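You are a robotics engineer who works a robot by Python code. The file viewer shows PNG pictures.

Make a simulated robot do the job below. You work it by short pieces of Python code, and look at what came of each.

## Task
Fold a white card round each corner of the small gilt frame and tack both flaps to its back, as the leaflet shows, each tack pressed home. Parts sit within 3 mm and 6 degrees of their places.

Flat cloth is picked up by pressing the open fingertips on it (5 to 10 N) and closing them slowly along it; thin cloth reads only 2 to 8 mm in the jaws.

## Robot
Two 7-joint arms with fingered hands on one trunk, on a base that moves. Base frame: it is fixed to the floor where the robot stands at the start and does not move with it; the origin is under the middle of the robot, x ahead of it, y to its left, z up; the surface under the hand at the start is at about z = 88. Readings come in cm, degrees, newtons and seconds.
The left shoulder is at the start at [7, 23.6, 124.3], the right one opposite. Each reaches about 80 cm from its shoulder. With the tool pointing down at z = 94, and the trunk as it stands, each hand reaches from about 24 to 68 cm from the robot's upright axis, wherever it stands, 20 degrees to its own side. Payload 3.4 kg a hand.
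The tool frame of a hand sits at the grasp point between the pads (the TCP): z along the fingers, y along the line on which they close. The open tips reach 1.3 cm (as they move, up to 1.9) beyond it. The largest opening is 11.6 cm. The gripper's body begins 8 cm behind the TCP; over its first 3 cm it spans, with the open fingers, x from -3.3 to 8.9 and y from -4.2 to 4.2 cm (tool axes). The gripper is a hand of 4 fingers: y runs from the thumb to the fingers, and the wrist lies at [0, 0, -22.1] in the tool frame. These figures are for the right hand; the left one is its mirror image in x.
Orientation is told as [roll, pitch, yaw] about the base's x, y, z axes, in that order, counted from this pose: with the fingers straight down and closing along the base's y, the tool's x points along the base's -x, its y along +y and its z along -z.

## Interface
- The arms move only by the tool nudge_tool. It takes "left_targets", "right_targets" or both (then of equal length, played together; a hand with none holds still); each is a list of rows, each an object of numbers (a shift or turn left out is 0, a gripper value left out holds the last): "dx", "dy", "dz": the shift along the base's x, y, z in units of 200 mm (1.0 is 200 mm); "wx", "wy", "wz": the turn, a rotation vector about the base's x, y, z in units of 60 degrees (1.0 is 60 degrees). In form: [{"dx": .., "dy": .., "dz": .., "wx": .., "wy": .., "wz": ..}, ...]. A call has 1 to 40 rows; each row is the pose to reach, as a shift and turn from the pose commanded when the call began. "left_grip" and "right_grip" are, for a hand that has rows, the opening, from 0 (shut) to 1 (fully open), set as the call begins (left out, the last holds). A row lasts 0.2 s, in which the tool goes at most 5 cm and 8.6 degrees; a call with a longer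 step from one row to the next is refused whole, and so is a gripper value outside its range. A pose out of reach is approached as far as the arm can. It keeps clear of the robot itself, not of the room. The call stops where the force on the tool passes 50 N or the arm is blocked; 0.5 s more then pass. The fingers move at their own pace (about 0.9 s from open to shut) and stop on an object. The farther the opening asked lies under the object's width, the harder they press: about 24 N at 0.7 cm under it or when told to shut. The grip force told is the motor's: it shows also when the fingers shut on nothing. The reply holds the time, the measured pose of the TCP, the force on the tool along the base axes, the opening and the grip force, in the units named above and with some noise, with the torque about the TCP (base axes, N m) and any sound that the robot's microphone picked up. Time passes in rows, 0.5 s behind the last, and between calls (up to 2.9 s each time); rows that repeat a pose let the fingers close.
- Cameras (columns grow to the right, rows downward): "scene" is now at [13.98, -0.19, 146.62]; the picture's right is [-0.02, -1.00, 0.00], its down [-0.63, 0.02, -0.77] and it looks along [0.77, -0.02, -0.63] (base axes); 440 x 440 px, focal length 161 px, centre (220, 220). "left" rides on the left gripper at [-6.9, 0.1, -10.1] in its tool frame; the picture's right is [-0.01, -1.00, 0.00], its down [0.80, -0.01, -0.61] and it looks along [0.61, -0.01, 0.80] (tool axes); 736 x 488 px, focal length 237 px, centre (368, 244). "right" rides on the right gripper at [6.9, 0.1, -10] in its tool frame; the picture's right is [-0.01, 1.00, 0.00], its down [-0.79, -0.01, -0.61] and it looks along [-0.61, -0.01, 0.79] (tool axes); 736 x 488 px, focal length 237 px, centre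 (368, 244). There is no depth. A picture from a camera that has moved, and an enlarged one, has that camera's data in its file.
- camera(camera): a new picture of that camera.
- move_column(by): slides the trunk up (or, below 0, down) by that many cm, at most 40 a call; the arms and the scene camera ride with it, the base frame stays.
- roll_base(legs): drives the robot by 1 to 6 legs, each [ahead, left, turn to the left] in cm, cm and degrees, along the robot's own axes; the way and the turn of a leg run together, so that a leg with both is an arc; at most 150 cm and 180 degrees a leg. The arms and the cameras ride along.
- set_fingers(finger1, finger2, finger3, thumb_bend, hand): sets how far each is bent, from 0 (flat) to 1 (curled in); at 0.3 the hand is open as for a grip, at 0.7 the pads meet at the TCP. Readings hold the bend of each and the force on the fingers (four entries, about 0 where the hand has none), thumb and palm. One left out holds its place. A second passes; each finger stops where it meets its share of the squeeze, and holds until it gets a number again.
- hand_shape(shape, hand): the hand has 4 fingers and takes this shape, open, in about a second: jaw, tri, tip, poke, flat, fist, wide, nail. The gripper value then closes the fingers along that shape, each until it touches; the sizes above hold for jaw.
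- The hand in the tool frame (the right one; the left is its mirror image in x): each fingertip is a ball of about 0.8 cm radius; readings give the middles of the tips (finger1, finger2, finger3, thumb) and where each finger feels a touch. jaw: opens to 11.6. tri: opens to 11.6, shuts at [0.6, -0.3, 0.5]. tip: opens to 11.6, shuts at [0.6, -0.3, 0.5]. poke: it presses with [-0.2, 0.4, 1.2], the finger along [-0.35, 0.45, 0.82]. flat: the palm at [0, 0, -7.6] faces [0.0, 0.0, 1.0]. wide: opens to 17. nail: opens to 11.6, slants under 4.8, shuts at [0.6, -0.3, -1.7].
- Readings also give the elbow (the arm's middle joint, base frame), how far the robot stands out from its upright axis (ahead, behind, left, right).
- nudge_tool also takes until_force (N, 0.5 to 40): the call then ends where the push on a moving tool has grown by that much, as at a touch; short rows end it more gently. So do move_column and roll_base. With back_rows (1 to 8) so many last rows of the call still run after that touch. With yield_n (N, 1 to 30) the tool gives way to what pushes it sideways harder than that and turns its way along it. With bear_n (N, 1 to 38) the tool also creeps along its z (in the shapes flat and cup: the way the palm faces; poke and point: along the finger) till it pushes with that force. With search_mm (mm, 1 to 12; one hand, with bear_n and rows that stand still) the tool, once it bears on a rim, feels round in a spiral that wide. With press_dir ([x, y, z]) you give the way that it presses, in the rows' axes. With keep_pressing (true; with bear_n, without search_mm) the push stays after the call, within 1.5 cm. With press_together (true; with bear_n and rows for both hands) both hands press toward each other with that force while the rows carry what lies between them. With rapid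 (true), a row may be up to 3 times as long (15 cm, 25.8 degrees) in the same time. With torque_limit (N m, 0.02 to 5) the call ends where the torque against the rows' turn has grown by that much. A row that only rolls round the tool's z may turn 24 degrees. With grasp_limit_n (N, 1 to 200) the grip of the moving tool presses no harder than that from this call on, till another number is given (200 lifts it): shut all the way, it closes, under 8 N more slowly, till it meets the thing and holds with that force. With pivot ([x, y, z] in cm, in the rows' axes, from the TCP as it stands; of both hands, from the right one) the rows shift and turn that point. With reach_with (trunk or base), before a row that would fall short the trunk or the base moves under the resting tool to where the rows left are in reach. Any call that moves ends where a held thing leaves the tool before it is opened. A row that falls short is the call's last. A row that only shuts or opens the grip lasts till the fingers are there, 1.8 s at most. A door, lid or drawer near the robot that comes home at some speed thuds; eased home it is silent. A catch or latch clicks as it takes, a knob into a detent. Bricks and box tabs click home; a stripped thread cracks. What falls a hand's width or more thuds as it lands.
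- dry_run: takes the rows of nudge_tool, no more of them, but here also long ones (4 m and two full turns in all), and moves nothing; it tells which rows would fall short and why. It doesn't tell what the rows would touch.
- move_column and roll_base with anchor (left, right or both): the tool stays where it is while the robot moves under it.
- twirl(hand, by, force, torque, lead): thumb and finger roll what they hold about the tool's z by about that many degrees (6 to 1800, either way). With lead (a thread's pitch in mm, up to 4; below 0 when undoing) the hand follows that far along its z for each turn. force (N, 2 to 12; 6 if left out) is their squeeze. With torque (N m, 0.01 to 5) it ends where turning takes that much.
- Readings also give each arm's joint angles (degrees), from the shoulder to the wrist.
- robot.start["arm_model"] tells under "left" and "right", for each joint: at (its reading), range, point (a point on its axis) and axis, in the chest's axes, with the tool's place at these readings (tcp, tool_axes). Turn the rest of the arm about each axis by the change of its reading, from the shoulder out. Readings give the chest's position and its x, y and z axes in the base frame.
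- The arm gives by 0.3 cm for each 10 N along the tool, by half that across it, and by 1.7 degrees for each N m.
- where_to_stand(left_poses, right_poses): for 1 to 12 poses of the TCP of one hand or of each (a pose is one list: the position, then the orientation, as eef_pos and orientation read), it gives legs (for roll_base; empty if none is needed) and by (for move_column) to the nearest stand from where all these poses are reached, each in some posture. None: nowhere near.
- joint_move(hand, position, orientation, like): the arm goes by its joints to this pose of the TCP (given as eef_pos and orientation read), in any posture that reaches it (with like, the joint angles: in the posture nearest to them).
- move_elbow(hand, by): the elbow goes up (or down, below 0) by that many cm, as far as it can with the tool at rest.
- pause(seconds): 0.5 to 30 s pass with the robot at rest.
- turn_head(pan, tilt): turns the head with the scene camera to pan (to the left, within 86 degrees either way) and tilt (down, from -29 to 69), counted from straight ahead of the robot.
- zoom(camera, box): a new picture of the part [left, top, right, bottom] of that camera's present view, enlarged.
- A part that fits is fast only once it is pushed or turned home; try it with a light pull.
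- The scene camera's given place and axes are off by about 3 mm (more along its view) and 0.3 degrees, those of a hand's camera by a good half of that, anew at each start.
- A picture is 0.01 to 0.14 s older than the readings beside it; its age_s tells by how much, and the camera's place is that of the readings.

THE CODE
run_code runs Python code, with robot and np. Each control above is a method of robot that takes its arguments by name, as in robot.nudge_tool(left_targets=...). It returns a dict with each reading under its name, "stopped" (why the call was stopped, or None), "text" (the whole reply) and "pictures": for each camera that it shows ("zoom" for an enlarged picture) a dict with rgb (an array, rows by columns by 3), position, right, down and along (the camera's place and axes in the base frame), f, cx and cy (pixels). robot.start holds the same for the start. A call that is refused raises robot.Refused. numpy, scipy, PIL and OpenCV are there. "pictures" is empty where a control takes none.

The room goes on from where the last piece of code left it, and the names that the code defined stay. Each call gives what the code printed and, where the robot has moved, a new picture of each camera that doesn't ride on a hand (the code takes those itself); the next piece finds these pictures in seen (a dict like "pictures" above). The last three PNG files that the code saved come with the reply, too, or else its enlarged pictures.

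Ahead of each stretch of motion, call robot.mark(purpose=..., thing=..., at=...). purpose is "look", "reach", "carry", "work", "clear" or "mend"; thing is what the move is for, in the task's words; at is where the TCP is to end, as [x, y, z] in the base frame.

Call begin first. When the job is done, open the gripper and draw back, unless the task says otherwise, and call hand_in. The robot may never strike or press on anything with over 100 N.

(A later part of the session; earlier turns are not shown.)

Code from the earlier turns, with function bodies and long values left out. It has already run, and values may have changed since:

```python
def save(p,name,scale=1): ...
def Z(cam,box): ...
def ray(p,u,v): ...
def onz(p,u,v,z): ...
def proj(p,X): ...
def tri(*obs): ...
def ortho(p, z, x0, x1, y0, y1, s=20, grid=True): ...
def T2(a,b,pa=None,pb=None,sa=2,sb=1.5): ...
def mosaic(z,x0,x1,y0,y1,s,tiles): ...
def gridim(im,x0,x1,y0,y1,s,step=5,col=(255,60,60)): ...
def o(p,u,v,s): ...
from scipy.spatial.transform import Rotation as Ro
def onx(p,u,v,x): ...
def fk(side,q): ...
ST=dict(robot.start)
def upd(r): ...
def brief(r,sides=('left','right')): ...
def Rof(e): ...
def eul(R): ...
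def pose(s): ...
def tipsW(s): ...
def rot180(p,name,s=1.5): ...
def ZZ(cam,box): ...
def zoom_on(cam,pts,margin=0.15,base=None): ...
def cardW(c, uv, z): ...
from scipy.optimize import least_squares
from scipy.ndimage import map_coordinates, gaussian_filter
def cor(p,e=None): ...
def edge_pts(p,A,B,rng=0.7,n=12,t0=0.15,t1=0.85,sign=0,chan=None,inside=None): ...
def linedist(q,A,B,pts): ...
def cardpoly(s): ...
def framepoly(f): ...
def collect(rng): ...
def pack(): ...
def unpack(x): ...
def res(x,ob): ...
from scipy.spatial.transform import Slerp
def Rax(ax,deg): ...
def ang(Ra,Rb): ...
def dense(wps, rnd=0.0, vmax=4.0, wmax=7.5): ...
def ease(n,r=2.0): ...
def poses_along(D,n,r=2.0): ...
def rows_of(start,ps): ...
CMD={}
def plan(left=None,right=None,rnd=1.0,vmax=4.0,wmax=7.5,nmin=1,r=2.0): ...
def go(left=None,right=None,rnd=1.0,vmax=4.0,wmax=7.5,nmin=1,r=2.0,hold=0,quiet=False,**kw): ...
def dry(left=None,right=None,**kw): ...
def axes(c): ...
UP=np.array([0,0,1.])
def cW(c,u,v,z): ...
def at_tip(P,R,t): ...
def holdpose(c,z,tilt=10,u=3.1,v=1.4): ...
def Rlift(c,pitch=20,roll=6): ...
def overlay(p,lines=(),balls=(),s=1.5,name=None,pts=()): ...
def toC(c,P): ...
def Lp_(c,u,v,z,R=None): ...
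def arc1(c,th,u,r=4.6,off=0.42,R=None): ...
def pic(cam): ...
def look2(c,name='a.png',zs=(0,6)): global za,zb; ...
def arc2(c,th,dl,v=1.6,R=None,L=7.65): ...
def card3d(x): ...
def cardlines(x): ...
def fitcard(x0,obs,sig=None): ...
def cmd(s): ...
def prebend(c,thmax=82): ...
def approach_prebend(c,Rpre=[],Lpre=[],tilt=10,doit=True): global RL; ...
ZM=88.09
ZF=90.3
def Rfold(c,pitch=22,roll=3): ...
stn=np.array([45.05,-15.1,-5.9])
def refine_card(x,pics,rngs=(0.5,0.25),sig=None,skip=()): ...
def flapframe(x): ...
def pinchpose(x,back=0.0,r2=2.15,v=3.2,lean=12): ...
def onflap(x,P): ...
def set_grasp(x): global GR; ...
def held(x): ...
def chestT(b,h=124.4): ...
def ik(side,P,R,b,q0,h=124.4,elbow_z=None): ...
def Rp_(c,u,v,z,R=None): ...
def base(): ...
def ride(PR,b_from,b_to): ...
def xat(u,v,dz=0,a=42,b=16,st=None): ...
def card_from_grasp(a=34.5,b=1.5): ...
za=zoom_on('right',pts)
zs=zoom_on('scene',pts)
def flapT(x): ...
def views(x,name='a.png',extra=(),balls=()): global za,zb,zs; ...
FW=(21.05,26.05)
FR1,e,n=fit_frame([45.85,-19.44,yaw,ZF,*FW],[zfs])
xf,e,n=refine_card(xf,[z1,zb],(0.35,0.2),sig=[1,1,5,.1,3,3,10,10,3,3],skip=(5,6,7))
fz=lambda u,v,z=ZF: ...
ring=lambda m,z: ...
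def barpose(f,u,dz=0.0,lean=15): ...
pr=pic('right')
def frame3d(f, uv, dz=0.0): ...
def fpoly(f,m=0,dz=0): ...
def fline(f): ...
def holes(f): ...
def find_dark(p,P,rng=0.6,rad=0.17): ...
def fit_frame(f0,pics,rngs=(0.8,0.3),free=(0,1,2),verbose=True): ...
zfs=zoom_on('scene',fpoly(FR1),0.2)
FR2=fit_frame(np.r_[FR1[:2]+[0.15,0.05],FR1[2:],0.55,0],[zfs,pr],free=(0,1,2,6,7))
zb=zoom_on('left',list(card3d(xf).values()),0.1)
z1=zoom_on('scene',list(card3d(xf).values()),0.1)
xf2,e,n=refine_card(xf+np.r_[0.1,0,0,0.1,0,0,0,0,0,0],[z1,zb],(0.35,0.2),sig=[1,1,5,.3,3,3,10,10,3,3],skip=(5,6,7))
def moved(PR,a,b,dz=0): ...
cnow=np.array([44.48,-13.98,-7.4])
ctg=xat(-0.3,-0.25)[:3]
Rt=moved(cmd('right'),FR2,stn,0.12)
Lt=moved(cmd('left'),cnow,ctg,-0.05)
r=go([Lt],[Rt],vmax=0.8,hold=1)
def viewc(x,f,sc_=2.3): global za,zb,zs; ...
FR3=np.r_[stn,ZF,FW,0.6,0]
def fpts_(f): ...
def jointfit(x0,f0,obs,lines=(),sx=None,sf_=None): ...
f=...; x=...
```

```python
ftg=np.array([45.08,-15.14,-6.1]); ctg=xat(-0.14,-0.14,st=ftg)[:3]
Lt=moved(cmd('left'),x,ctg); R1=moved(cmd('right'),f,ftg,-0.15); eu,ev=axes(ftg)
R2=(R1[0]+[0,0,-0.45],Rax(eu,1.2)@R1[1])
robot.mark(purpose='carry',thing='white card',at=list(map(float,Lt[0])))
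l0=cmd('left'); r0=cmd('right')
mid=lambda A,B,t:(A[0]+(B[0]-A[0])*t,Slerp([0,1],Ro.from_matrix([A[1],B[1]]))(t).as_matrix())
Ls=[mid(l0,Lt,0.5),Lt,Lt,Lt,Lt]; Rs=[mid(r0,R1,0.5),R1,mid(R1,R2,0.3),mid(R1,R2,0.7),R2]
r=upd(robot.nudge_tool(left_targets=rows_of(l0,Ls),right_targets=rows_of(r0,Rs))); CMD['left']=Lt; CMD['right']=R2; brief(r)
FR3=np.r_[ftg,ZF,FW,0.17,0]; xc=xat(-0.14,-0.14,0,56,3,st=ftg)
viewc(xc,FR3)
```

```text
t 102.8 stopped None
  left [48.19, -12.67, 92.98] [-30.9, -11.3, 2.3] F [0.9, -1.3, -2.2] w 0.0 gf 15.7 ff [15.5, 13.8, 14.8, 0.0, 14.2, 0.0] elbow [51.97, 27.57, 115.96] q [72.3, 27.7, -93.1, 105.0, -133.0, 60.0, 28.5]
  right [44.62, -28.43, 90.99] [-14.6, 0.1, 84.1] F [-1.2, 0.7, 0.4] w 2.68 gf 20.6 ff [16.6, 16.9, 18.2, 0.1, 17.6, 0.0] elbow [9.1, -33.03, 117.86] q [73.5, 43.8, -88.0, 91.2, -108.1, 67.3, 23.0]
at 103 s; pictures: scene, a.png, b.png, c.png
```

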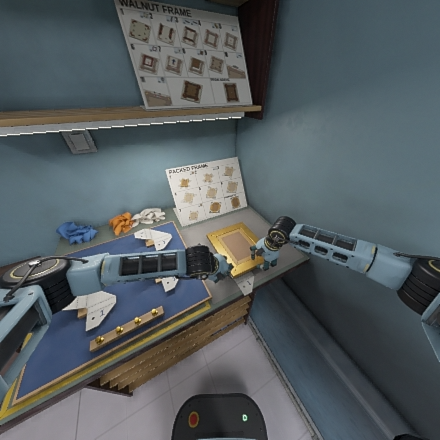

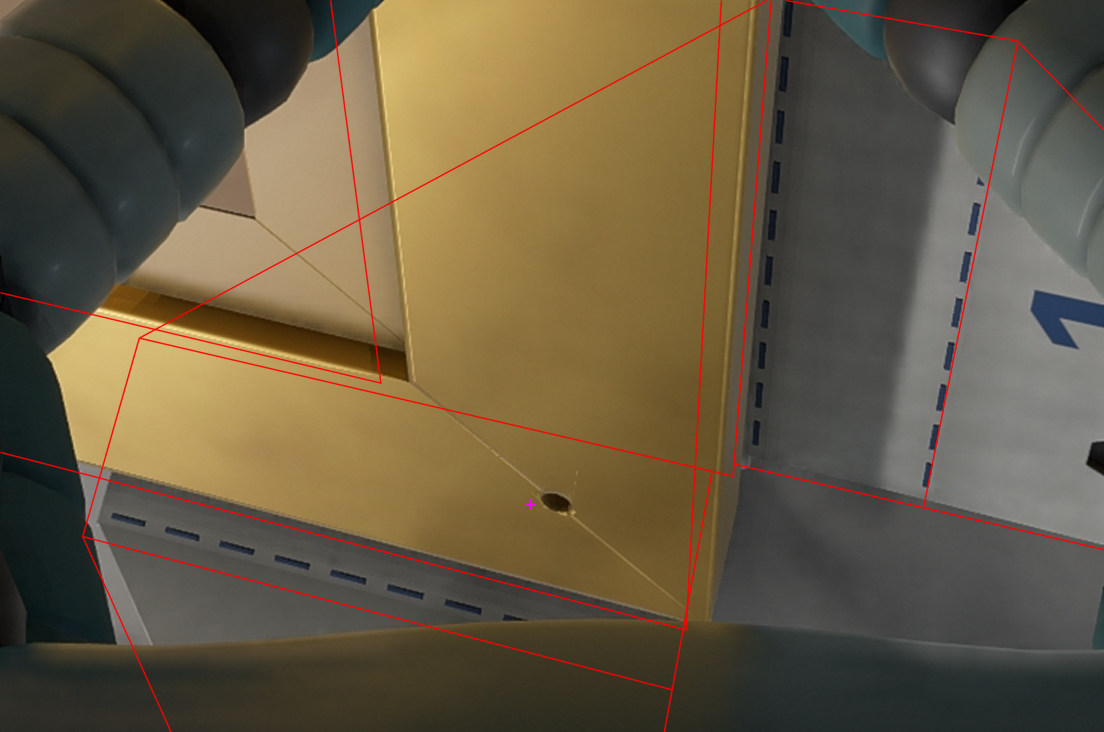

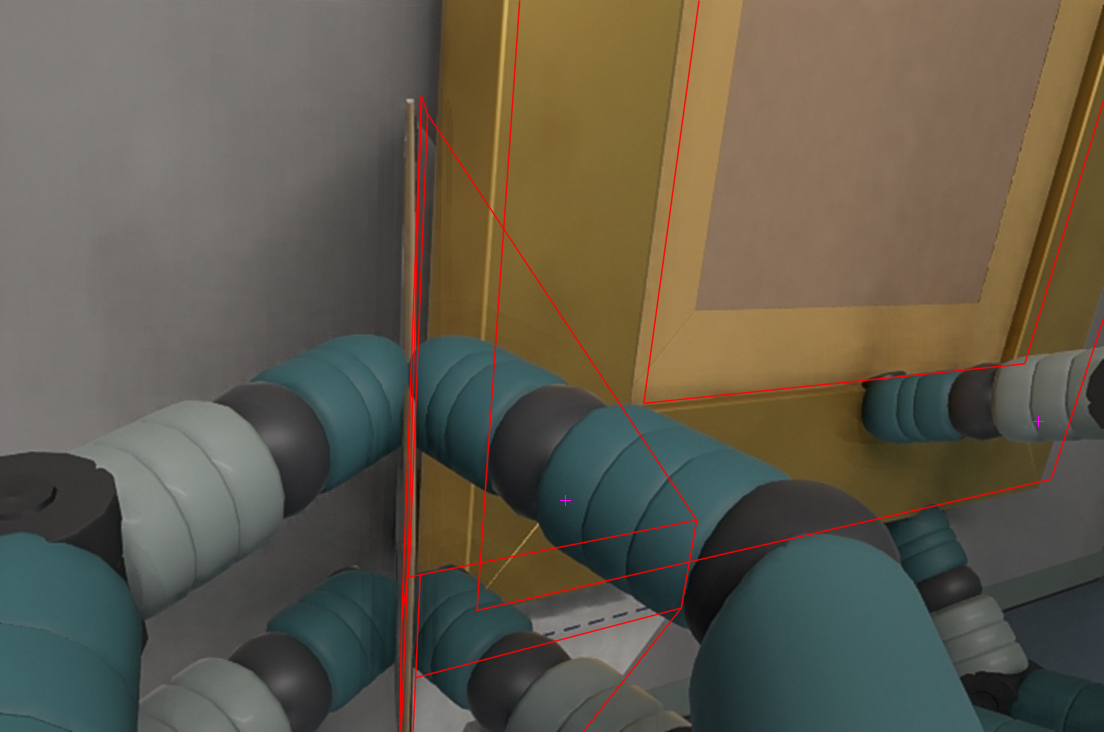

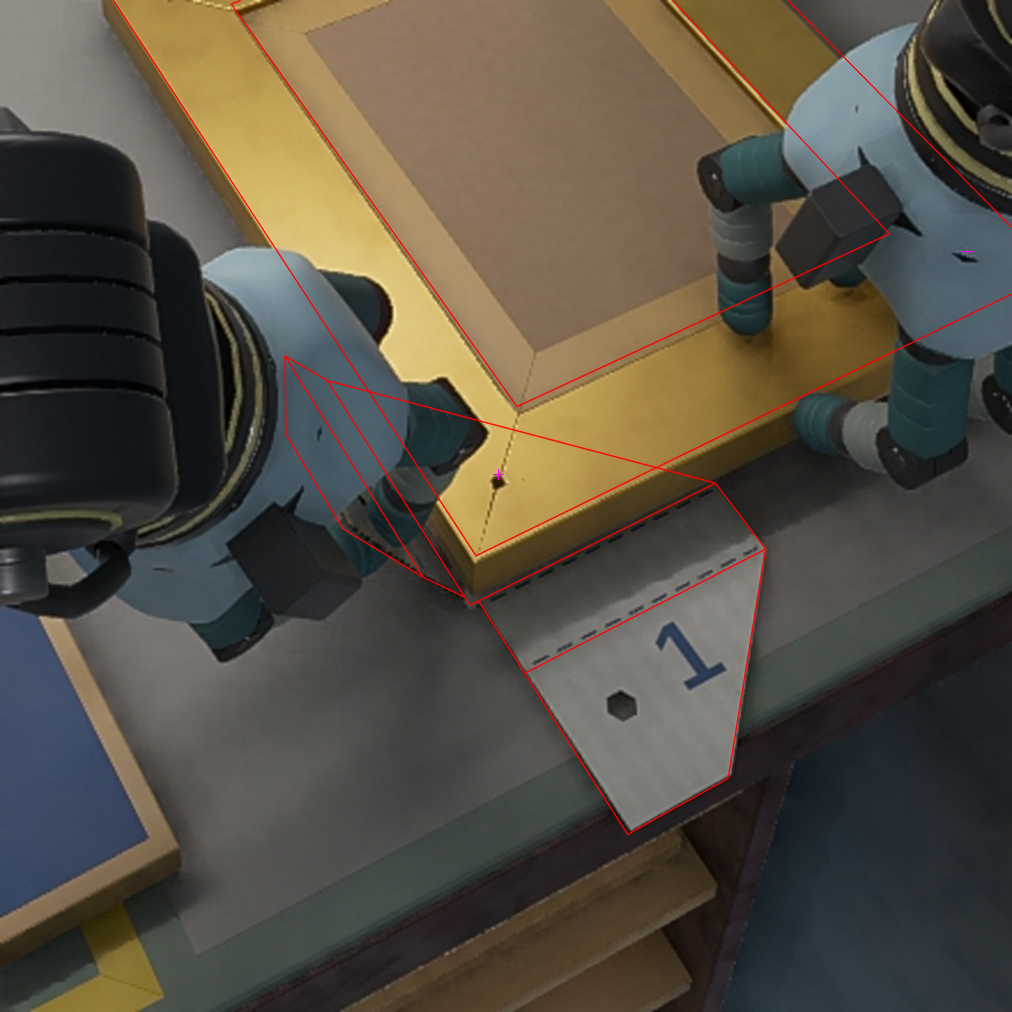

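```python
x,f=jointfit(xc,FR3,[(za,1.5,{'fh':(556,503),'fi':(411,381),'O':(748,470),((0,0),(10,0)):[(754,0),(714,600)],((0,0),(0,10)):[(80,461),(660,613)],('r1','ti1'):[(760,467),(1100,546)],'wo2':(92,524)}),
 (zs,2.3,{'fh':(498,482),'fc':(476,559),'fi':(518,412),'O':(470,605),'U':(716,484),'wo1':(765,549),'to1':(731,777),'ti1':(627,834),'h1':(622,705)}),
 (zb,1.5,{'fi':(634,411),'wo2':(413,101),((0,0),(0,10)):[(504,0),(483,335)],((0,0),(10,0)):[(530,600),(1020,491)]})],sf_=[1,1,1.5,.03,.01,.01,.15,.05])
```

```text
card [ 44.9  -14.97  -6.22  88.23   0.58   0.25  55.83   3.  ] 
frame [ 44.91 -15.03  -6.19  90.29  21.05  26.05   0.15  -0.04] 
card in frame [-0.06 -0.02] yaw -0.03 worst 2.0 [ 0.09  0.04  0.08 -0.05  0.02 -0.02 -0.02 -0.06  0.1 ]
at 103 s; pictures: none, as the robot has not moved
```

```python
FC=f.copy(); XC=x.copy(); cc=XC[:3]
RF0=Rfold(cc,24,-5)
def release_to_tip(cc):
    p0,R0r=cmd('right'); tg=Rp_(cc,2.4,-10.0,89.0,RF0)
    robot.mark(purpose='clear',thing='small gilt frame',at=list(map(float,p0+[-0.5,0,3.5])))
    r=upd(robot.nudge_tool(right_targets=[{}],right_grip=0.42))
    Rw=[(p0+[-0.6,0,3.5],R0r),(tg[0]+[0,0,5],mid((p0,R0r),tg,0.75)[1]),tg]
    robot.mark(purpose='reach',thing='flap 1 of the white card',at=list(map(float,tg[0])))
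    r=go(right=Rw,rnd=1.0)
    r=upd(robot.set_fingers(finger1=0.3,finger2=0.69,finger3=0.69,thumb_bend=1.0,hand='right')); print(r['right_fingertips'],r['right_finger forces'])
release_to_tip(cc)
print(toC(cc,tipsW('right')),ST['left_wrist_force'])
viewc(XC,FC)
```

```text
t 107.9 stopped None
  right [35.18, -22.77, 90.81] [-5.1, -24.1, -6.2] F [0.1, 0.3, 0.5] w 4.85 gf 0.0 ff [0.1, 0.1, 0.1, 0.1, 0.1, 0.1] elbow [0.2, -33.93, 116.78] q [60.4, 61.8, -84.9, 127.0, -135.0, 67.6, 136.9]
   miss right [-0.09  0.12  0.04] 0.14
    ["right joints allow a turn about the tool's z of: [40.0, -330.0]"]
[[1.88, 5.41, 0.62], [-1.91, 0.96, 0.54], [-1.89, -1.03, 0.51], [1.88, 2.37, -2.19]] [0.0, 0.1, 0.1, 0.0, 0.1, 0.1]
[[  3.45 -10.06  89.07]
 [  7.87  -6.79  91.05]
 [  9.85  -6.89  91.23]
 [  6.23 -11.31  91.87]] [-1.4, 0.3, -0.4]
at 109 s; pictures: scene, a.png, b.png, c.png
```

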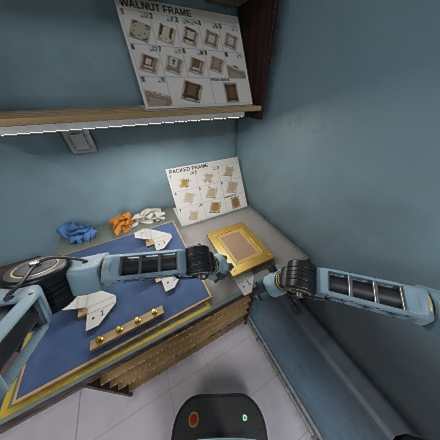

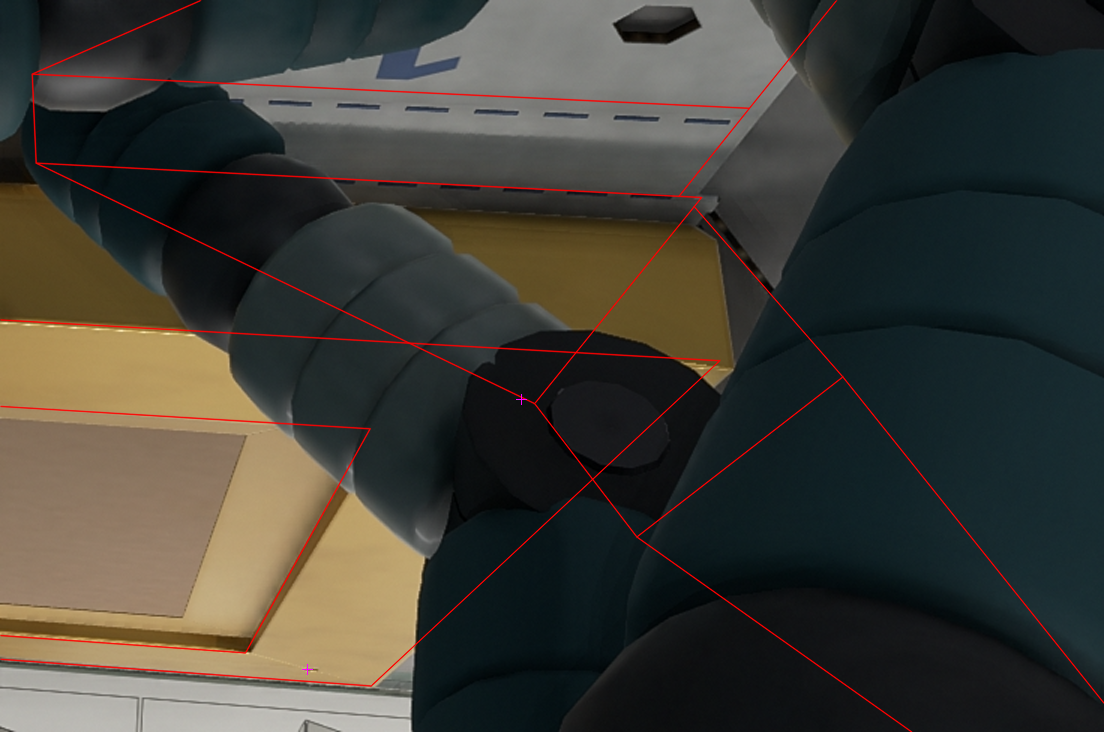

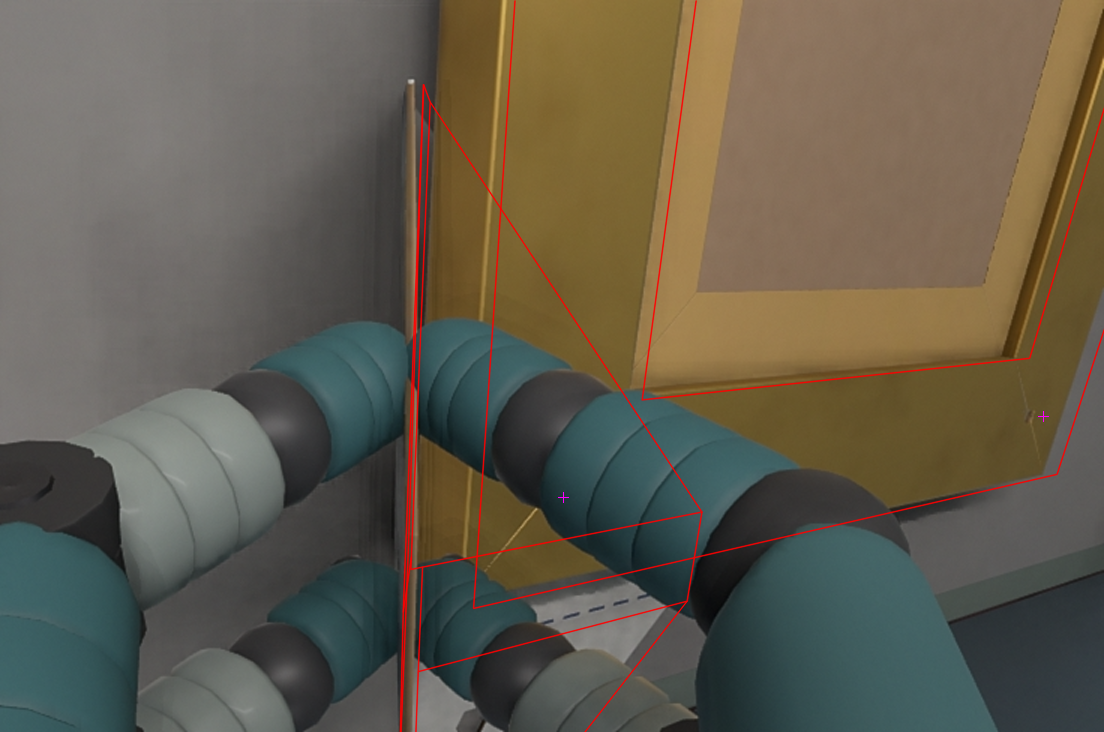

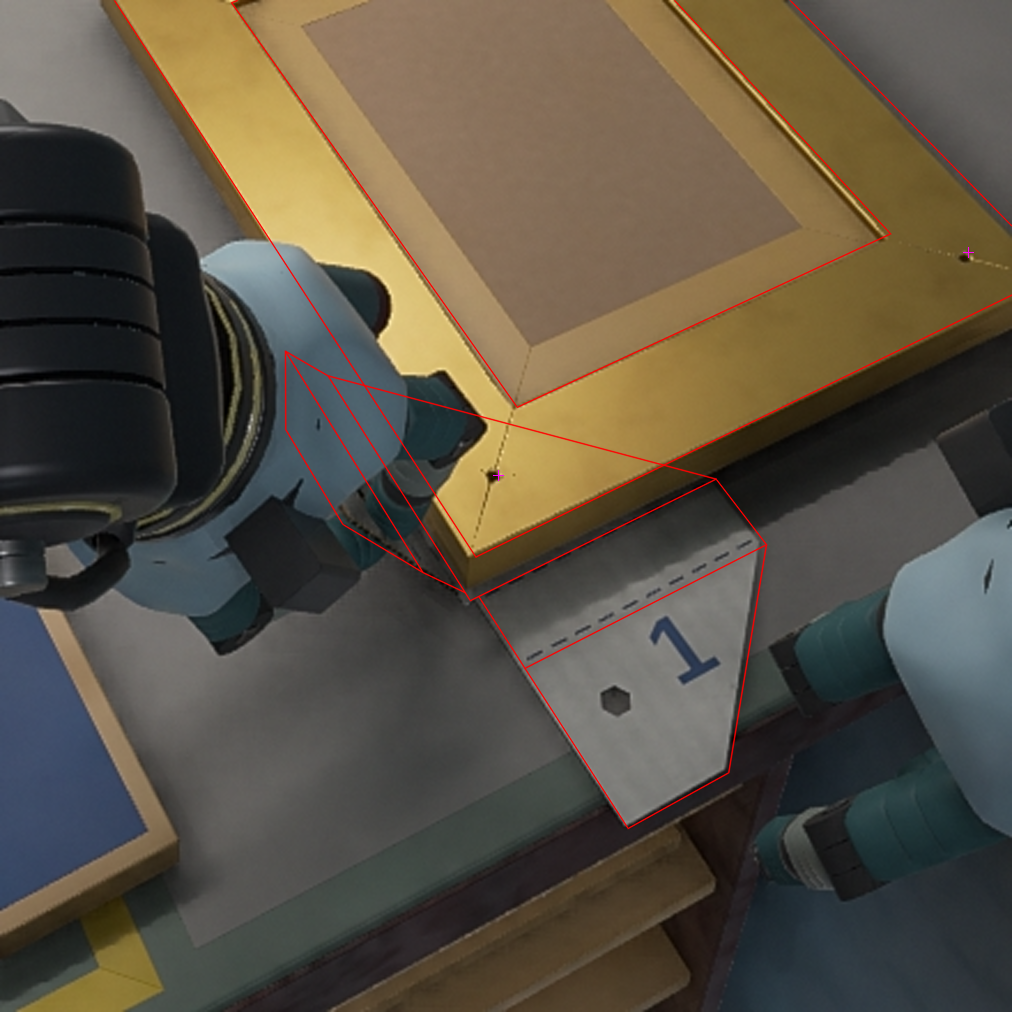

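```python
import inspect
for k,v in ST.items():
    if k not in('text','pictures'): print(k,v)
viewc(XC,FC)
print(XC,FC,cc)
```

```text
stopped None
clock 109.3
left_eef_pos [48.18, -12.65, 93.0]
left_orientation [-30.9, -11.3, 2.3]
left_wrist_force [-1.4, 0.3, -0.4]
left_torque [0.01, 0.06, -0.02]
left_gripper_width 0.0
left_finger_force 16.0
left_shape jaw
left_bend [0.71, 0.71, 0.72, 0.7]
left_finger forces [16.6, 13.7, 13.8, 0.1, 15.9, 0.1]
left_fingertips [[-1.95, 0.51, 0.44], [1.85, 0.69, 0.45], [1.88, -0.49, 0.4], [-1.89, -0.59, 0.39]]
left_joint angles [72.4, 27.7, -93.1, 105.0, -132.8, 60.1, 28.3]
left_elbow [51.78, 28.24, 116.1]
right_eef_pos [35.21, -22.75, 90.84]
right_orientation [-5.1, -24.1, -6.2]
right_wrist_force [-0.5, 0.2, 0.1]
right_torque [-0.03, 0.01, -0.03]
right_gripper_width 2.61
right_finger_force 0.0
right_shape fingers
right_bend [0.38, 0.69, 0.69, 1.0]
right_finger forces [0.0, 0.1, 0.1, 0.0, 0.1, 0.1]
right_fingertips [[1.88, 5.41, 0.62], [-1.91, 0.96, 0.54], [-1.89, -1.03, 0.51], [1.88, 2.37, -2.19]]
right_joint angles [60.5, 61.7, -84.9, 127.0, -134.9, 67.7, 136.9]
right_elbow [0.2, -34.24, 116.64]
trunk travel left (down, up) [-74.7, 19.3]
robot x, y, heading [7.63, 15.98, -32.5]
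stands out [52.8, 26.3, 39.4, 52.7]
chest position [7.8, 15.91, 123.89]
chest axes [[0.8437, -0.5368, -0.0028], [0.5368, 0.8437, 0.0007], [0.002, -0.0021, 1.0]]
head pan, tilt [-1.4, 39.1]
arm_model {'left': {'at': [100.67, 54.29, -65.47, 118.75, -66.88, 115.16, -18.9], 'range': [[-66.0, 170.0], [-23.0, 147.0], [-147.0, 147.0], [2.0, 144.0], [-164.0, 164.0], [-115.0, 115.0], [-172.0, 172.0]], 'point': [[6.64, 16.9, 0.03], [6.64, 23.59, 0.03], [11.35, 30.25, 0.93], [24.18, 44.27, 4.61], [29.35, 37.26, 9.78], [35.37, 19.6, 18.58], [35.4, 19.6, 13.08]], 'axis': [[0.0, -1.0, -0.0002], [-0.188, -0.0002, 0.9822], [-0.5732, -0.812, -0.1099], [0.5022, -0.2422, -0.8302], [-0.292, 0.8561, -0.4264], [0.9458, 0.3248, 0.0044], [-0.0046, -0.0002, 1.0]], 'slides': [False, False, False, False, False, False, False], 'tcp': [35.48, 19.6, -3.57], 'tool_axes': [[-1.0, -0.0009, -0.0046], [-0.0009, 1.0, 0.0002], [0.0046, 0.0002, -1.0]]}, 'right': {'at': [92.13, 35.53, -67.05, 83.22, -91.23, 114.15, 137.77], 'range': [[-66.0, 170.0], [-23.0, 147.0], [-147.0, 147.0], [2.0, 144.0], [-164.0, 164.0], [-115.0, 115.0], [-172.0, 172.0]], 'point': [[6.64, -16.94, 0.03], [6.64, -23.63, 0.02], [13.32, -28.4, 0.29], [30.37, -37.38, 2.09], [38.45, -32.72, 6.05], [51.07, -18.78, 14.56], [51.09, -18.78, 9.06]], 'axis': [[0.0, -1.0, -0.0002], [0.0401, 0.0002, -0.9992], [0.8132, -0.5811, 0.0325], [-0.2633, -0.3175, 0.911], [0.6114, 0.6755, 0.4122], [-0.7404, 0.6721, -0.0033], [0.0046, 0.0002, -1.0]], 'slides': [False, False, False, False, False, False, False], 'tcp': [51.17, -18.78, -7.59], 'tool_axes': [[-1.0, 0.0, -0.0046], [0.0, 1.0, 0.0002], [0.0046, 0.0002, -1.0]]}}
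left_mean force [-0.25, -0.2, -1.59]
right_mean force [-0.09, 0.14, -0.14]
left joints allow a turn about the tool's z of [250.0, -180.0]
right joints allow a turn about the tool's z of [40.0, -330.0]
right_still pressing with 9
right_touch [[1.9, 1.37, 0.47], [-1.92, 1.42, 0.41], [-2.04, -2.03, 1.28], [1.73, -2.08, 1.33]]
left_touch [[-1.79, 0.08, 0.39], [1.91, 0.19, 0.46], [1.83, 0.13, 0.45], [-1.86, -0.03, 0.38]]
[ 44.9  -14.97  -6.22  88.23   0.58   0.25  55.83   3.  ] [ 44.91 -15.03  -6.19  90.29  21.05  26.05   0.15  -0.04] [ 44.9  -14.97  -6.22]
at 109 s; pictures: a.png, b.png, c.png
```

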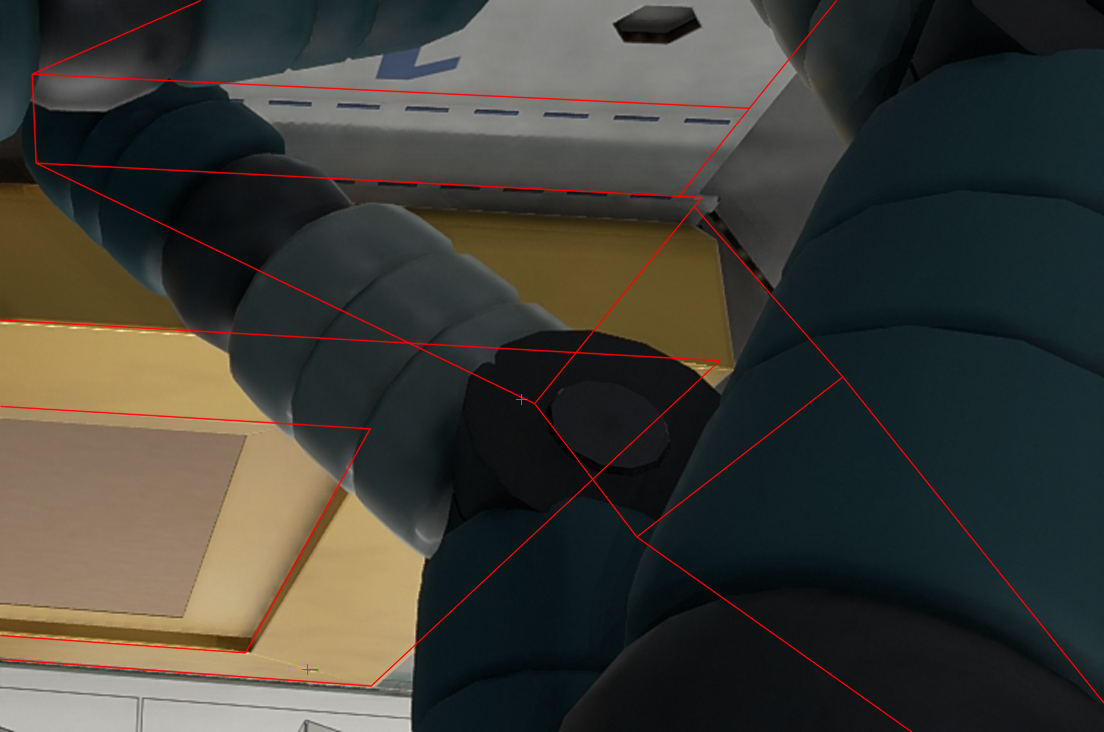

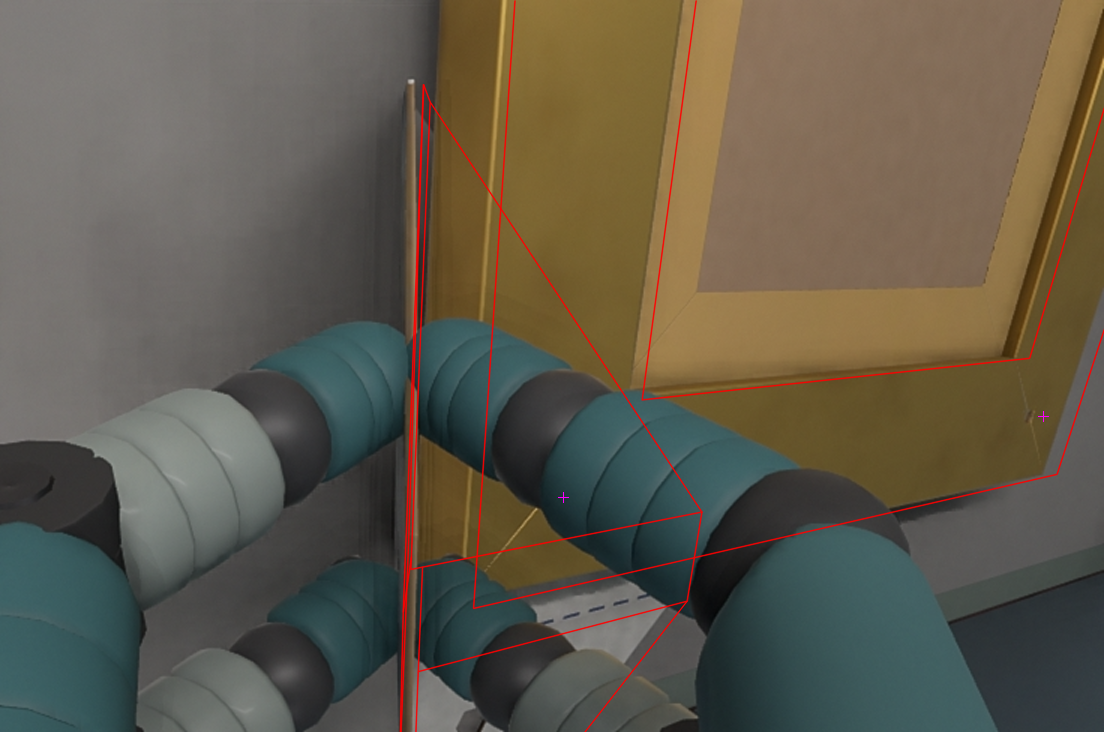

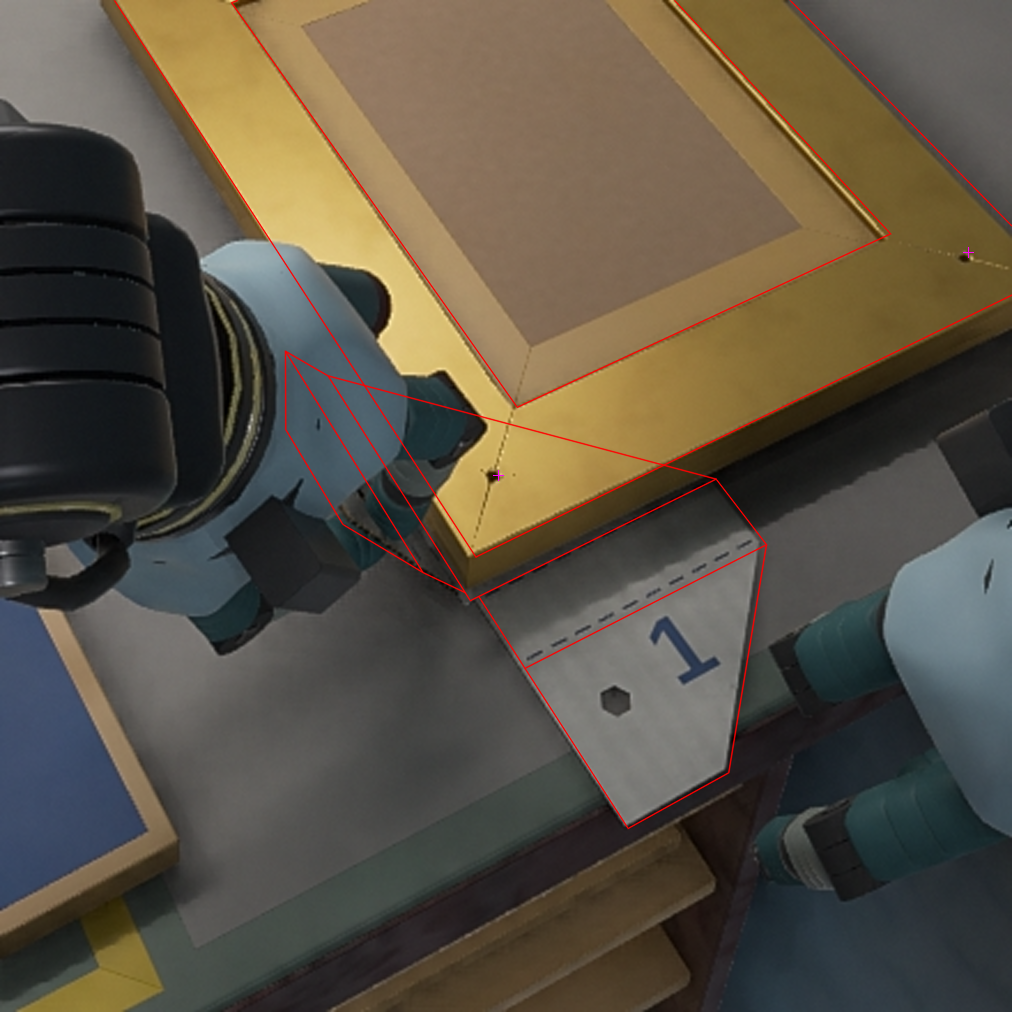

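```python
eu,ev=axes(cc)
d=(-0.10*eu+0.06*ev)[:2]; XC[:2]+=d; FC[:2]+=d; cc=XC[:3].copy()
def pol(c,u,rho,phi,R): 
    a=np.radians(phi); return Rp_(c,u,-rho*np.cos(a),88.2+rho*np.sin(a),R)
def raise1(c):
    R=Rfold(c,24,-5)
    W=[Rp_(c,2.3,-8.9,87.7,R),Rp_(c,2.3,-8.05,87.6,R)]+[pol(c,u,rho,phi,R) for u,rho,phi in ((2.3,7.85,1),(2.3,7.7,10),(2.3,7.55,20),(2.3,7.35,32),(2.4,7.0,44),(2.9,6.4,55),(4.0,5.6,64),(5.2,5.0,70),(5.7,4.85,73))]
    return W
W=raise1(cc)
dry(right=W,rnd=0.3,vmax=1.2)
robot.mark(purpose='work',thing='flap 1 of the white card',at=list(map(float,W[-1][0])))
r=go(right=W,rnd=0.3,vmax=1.2)
print(r['right_fingertips'],toC(cc,tipsW('right')), r['left_wrist_force'])
XC[4]=82; viewc(XC,FC)
```

```text
14 rows: every row is in reach
right fingertips at the last pose, as now bent (base frame): [[42.8, -21.5, 92.9], [45.6, -26.2, 94.9], [45.3, -28.2, 95.1], [41.3, -24.1, 95.7]]
t 112.8 stopped None
  right [43.57, -26.94, 94.63] [-5.1, -24.0, -6.1] F [-0.7, 0.1, 0.5] w 3.42 gf 0.2 ff [0.7, 0.0, 0.1, 0.0, 0.0, 0.1] elbow [5.86, -33.7, 117.06] q [68.2, 50.6, -80.2, 108.3, -123.0, 69.8, 125.2]
   miss right [0.05 0.06 0.02] 0.12
    ["right joints allow a turn about the tool's z of: [50.0, -310.0]"]
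[[1.88, 6.67, 0.44], [-1.91, 0.96, 0.54], [-1.9, -0.87, 0.45], [1.88, 2.37, -2.19]] [[ 5.54 -1.39 92.92]
 [11.23  1.92 94.84]
 [13.04  1.81 95.06]
 [ 9.59 -2.6  95.67]] [0.8, -0.1, -1.6]
at 113 s; pictures: scene, a.png, b.png, c.png
```

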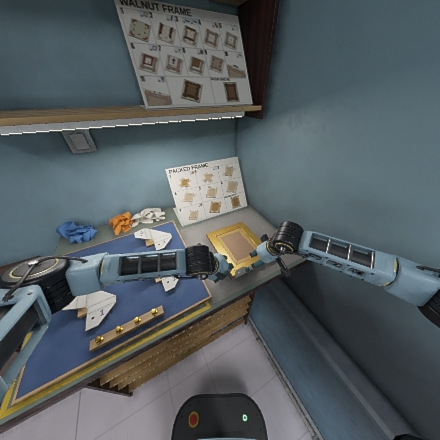

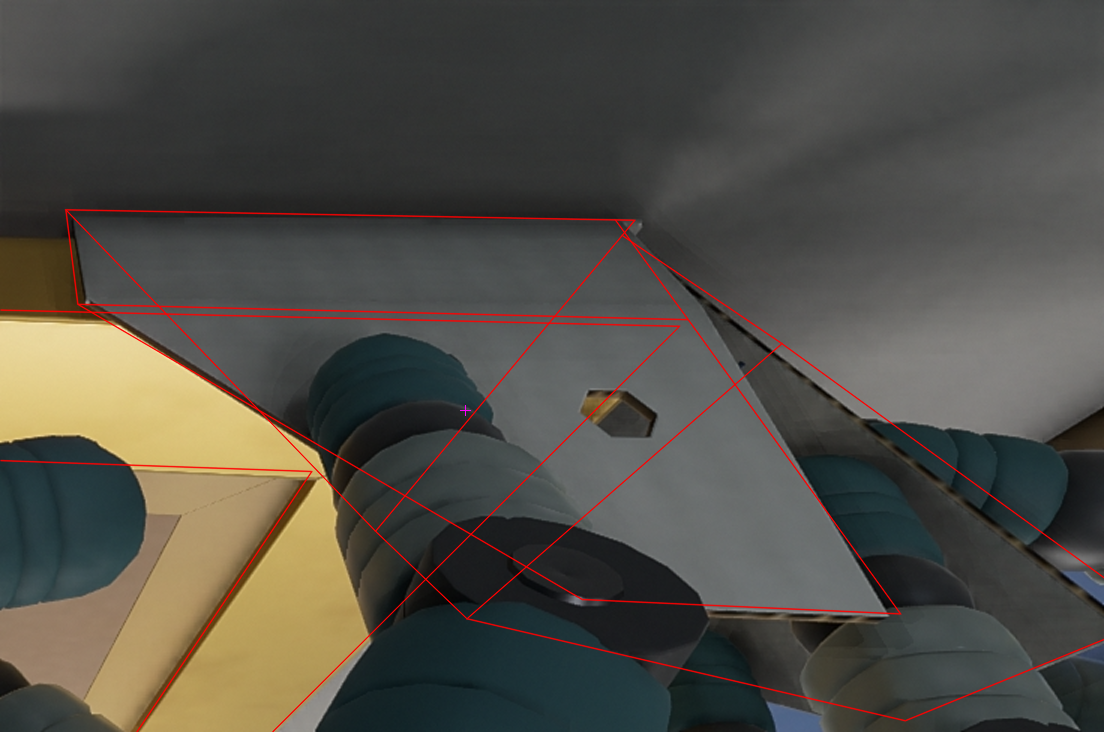

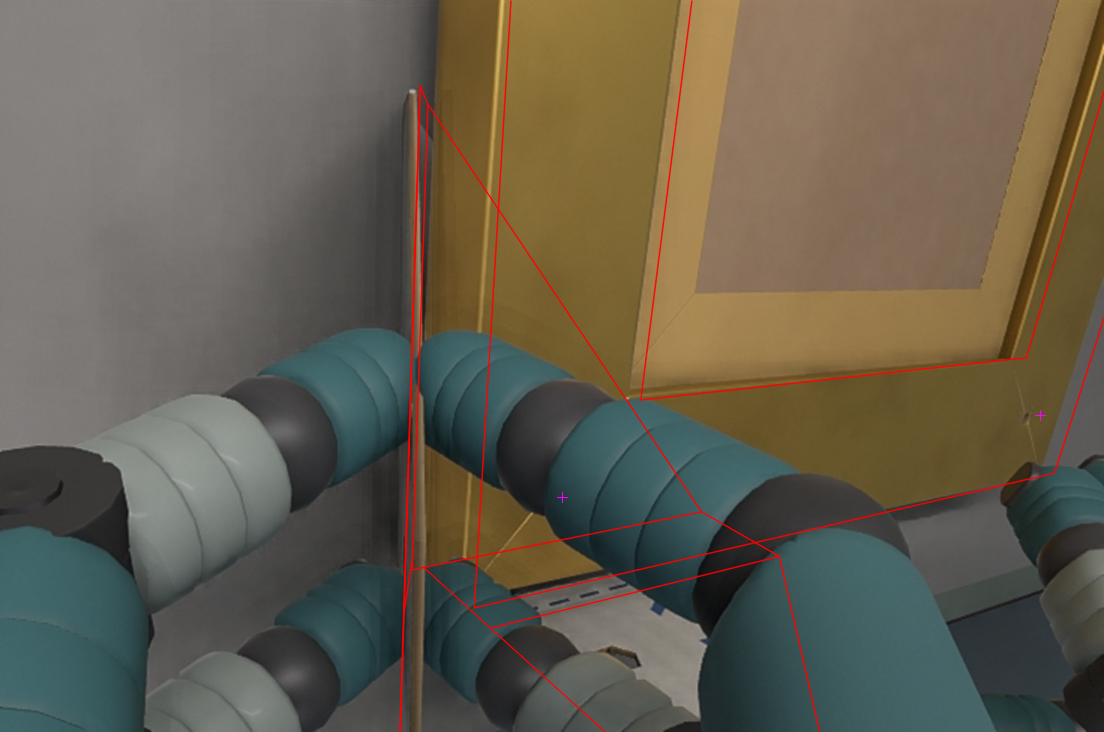

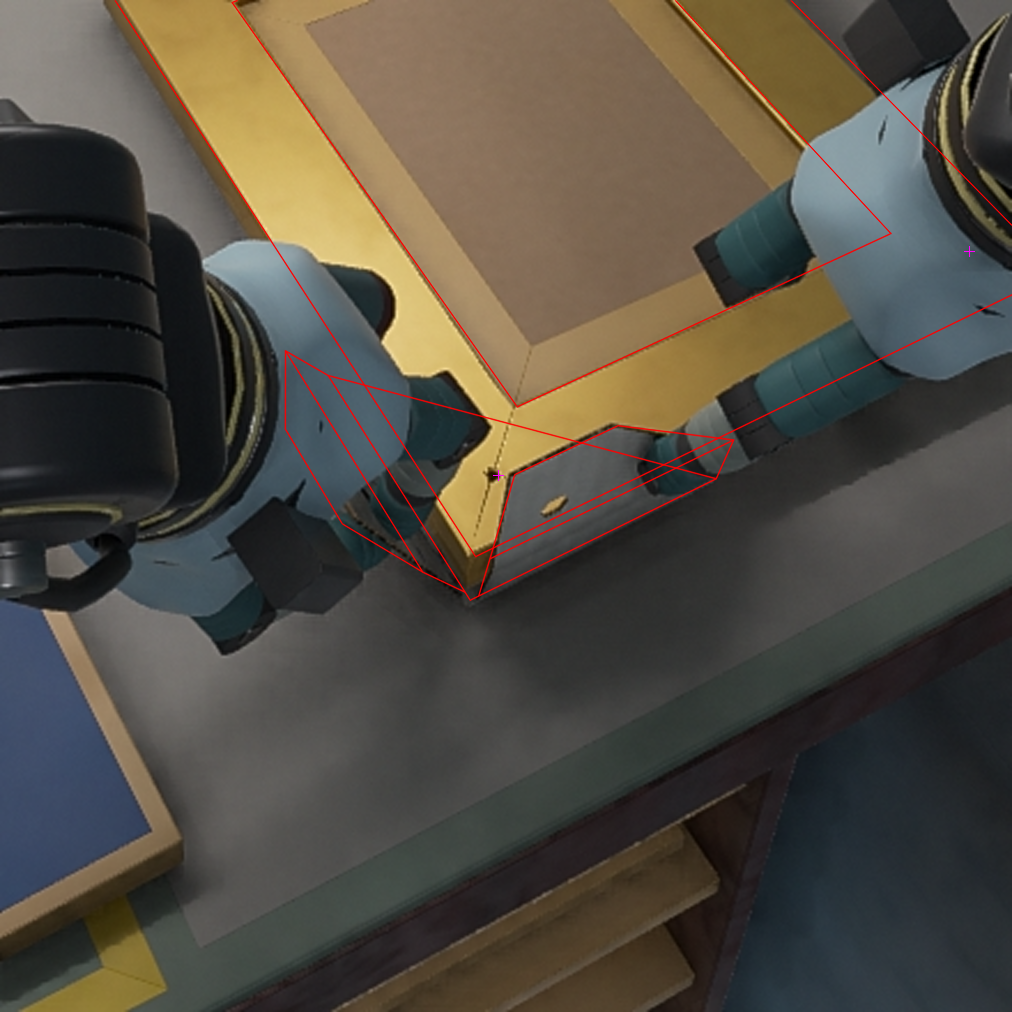

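```python
TR=np.array([1.88,6.67,0.44])
def inv1(c,u,s,beta,R,Rb=0.87,h=(-0.03,90.65)):
    b=np.radians(beta); return Rp_(c,u,h[0]+s*np.sin(b)-Rb*np.cos(b),h[1]+s*np.cos(b)+Rb*np.sin(b),R)
R=Rfold(cc,24,-5)
W=[inv1(cc,5.6+0.6*t,2.3-1.12*t,90*t,R) for t in (0,0.14,0.28,0.42,0.56)]
robot.mark(purpose='work',thing='flap 1 of the white card',at=list(map(float,W[-1][0])))
r=go(right=W,rnd=0.2,vmax=0.5,until_force=4.5)
print(r['right_fingertips'],toC(cc,tipsW('right')), r['left_wrist_force'])
XC[4]=90; XC[5]=50; viewc(XC,FC)
```

```text
t 114.9 stopped None
  right [45.52, -27.35, 94.31] [-5.0, -24.0, -6.1] F [-0.5, 1.7, 1.6] w 3.51 gf 1.7 ff [2.2, 0.0, 0.1, 0.0, 0.0, 0.0] elbow [7.57, -33.18, 116.54] q [68.4, 47.0, -80.0, 102.7, -122.4, 69.0, 123.0]
   miss right [-0.08  0.22  0.23] 0.12
    ["right joints allow a turn about the tool's z of: [50.0, -310.0]"]
[[1.92, 6.68, 0.56], [-1.91, 0.96, 0.54], [-1.9, -0.87, 0.45], [1.88, 2.37, -2.19]] [[ 5.73  0.6  92.49]
 [11.42  3.9  94.52]
 [13.24  3.79 94.74]
 [ 9.79 -0.62 95.35]] [0.2, -0.6, -1.5]
at 115 s; pictures: scene, a.png, b.png, c.png
```

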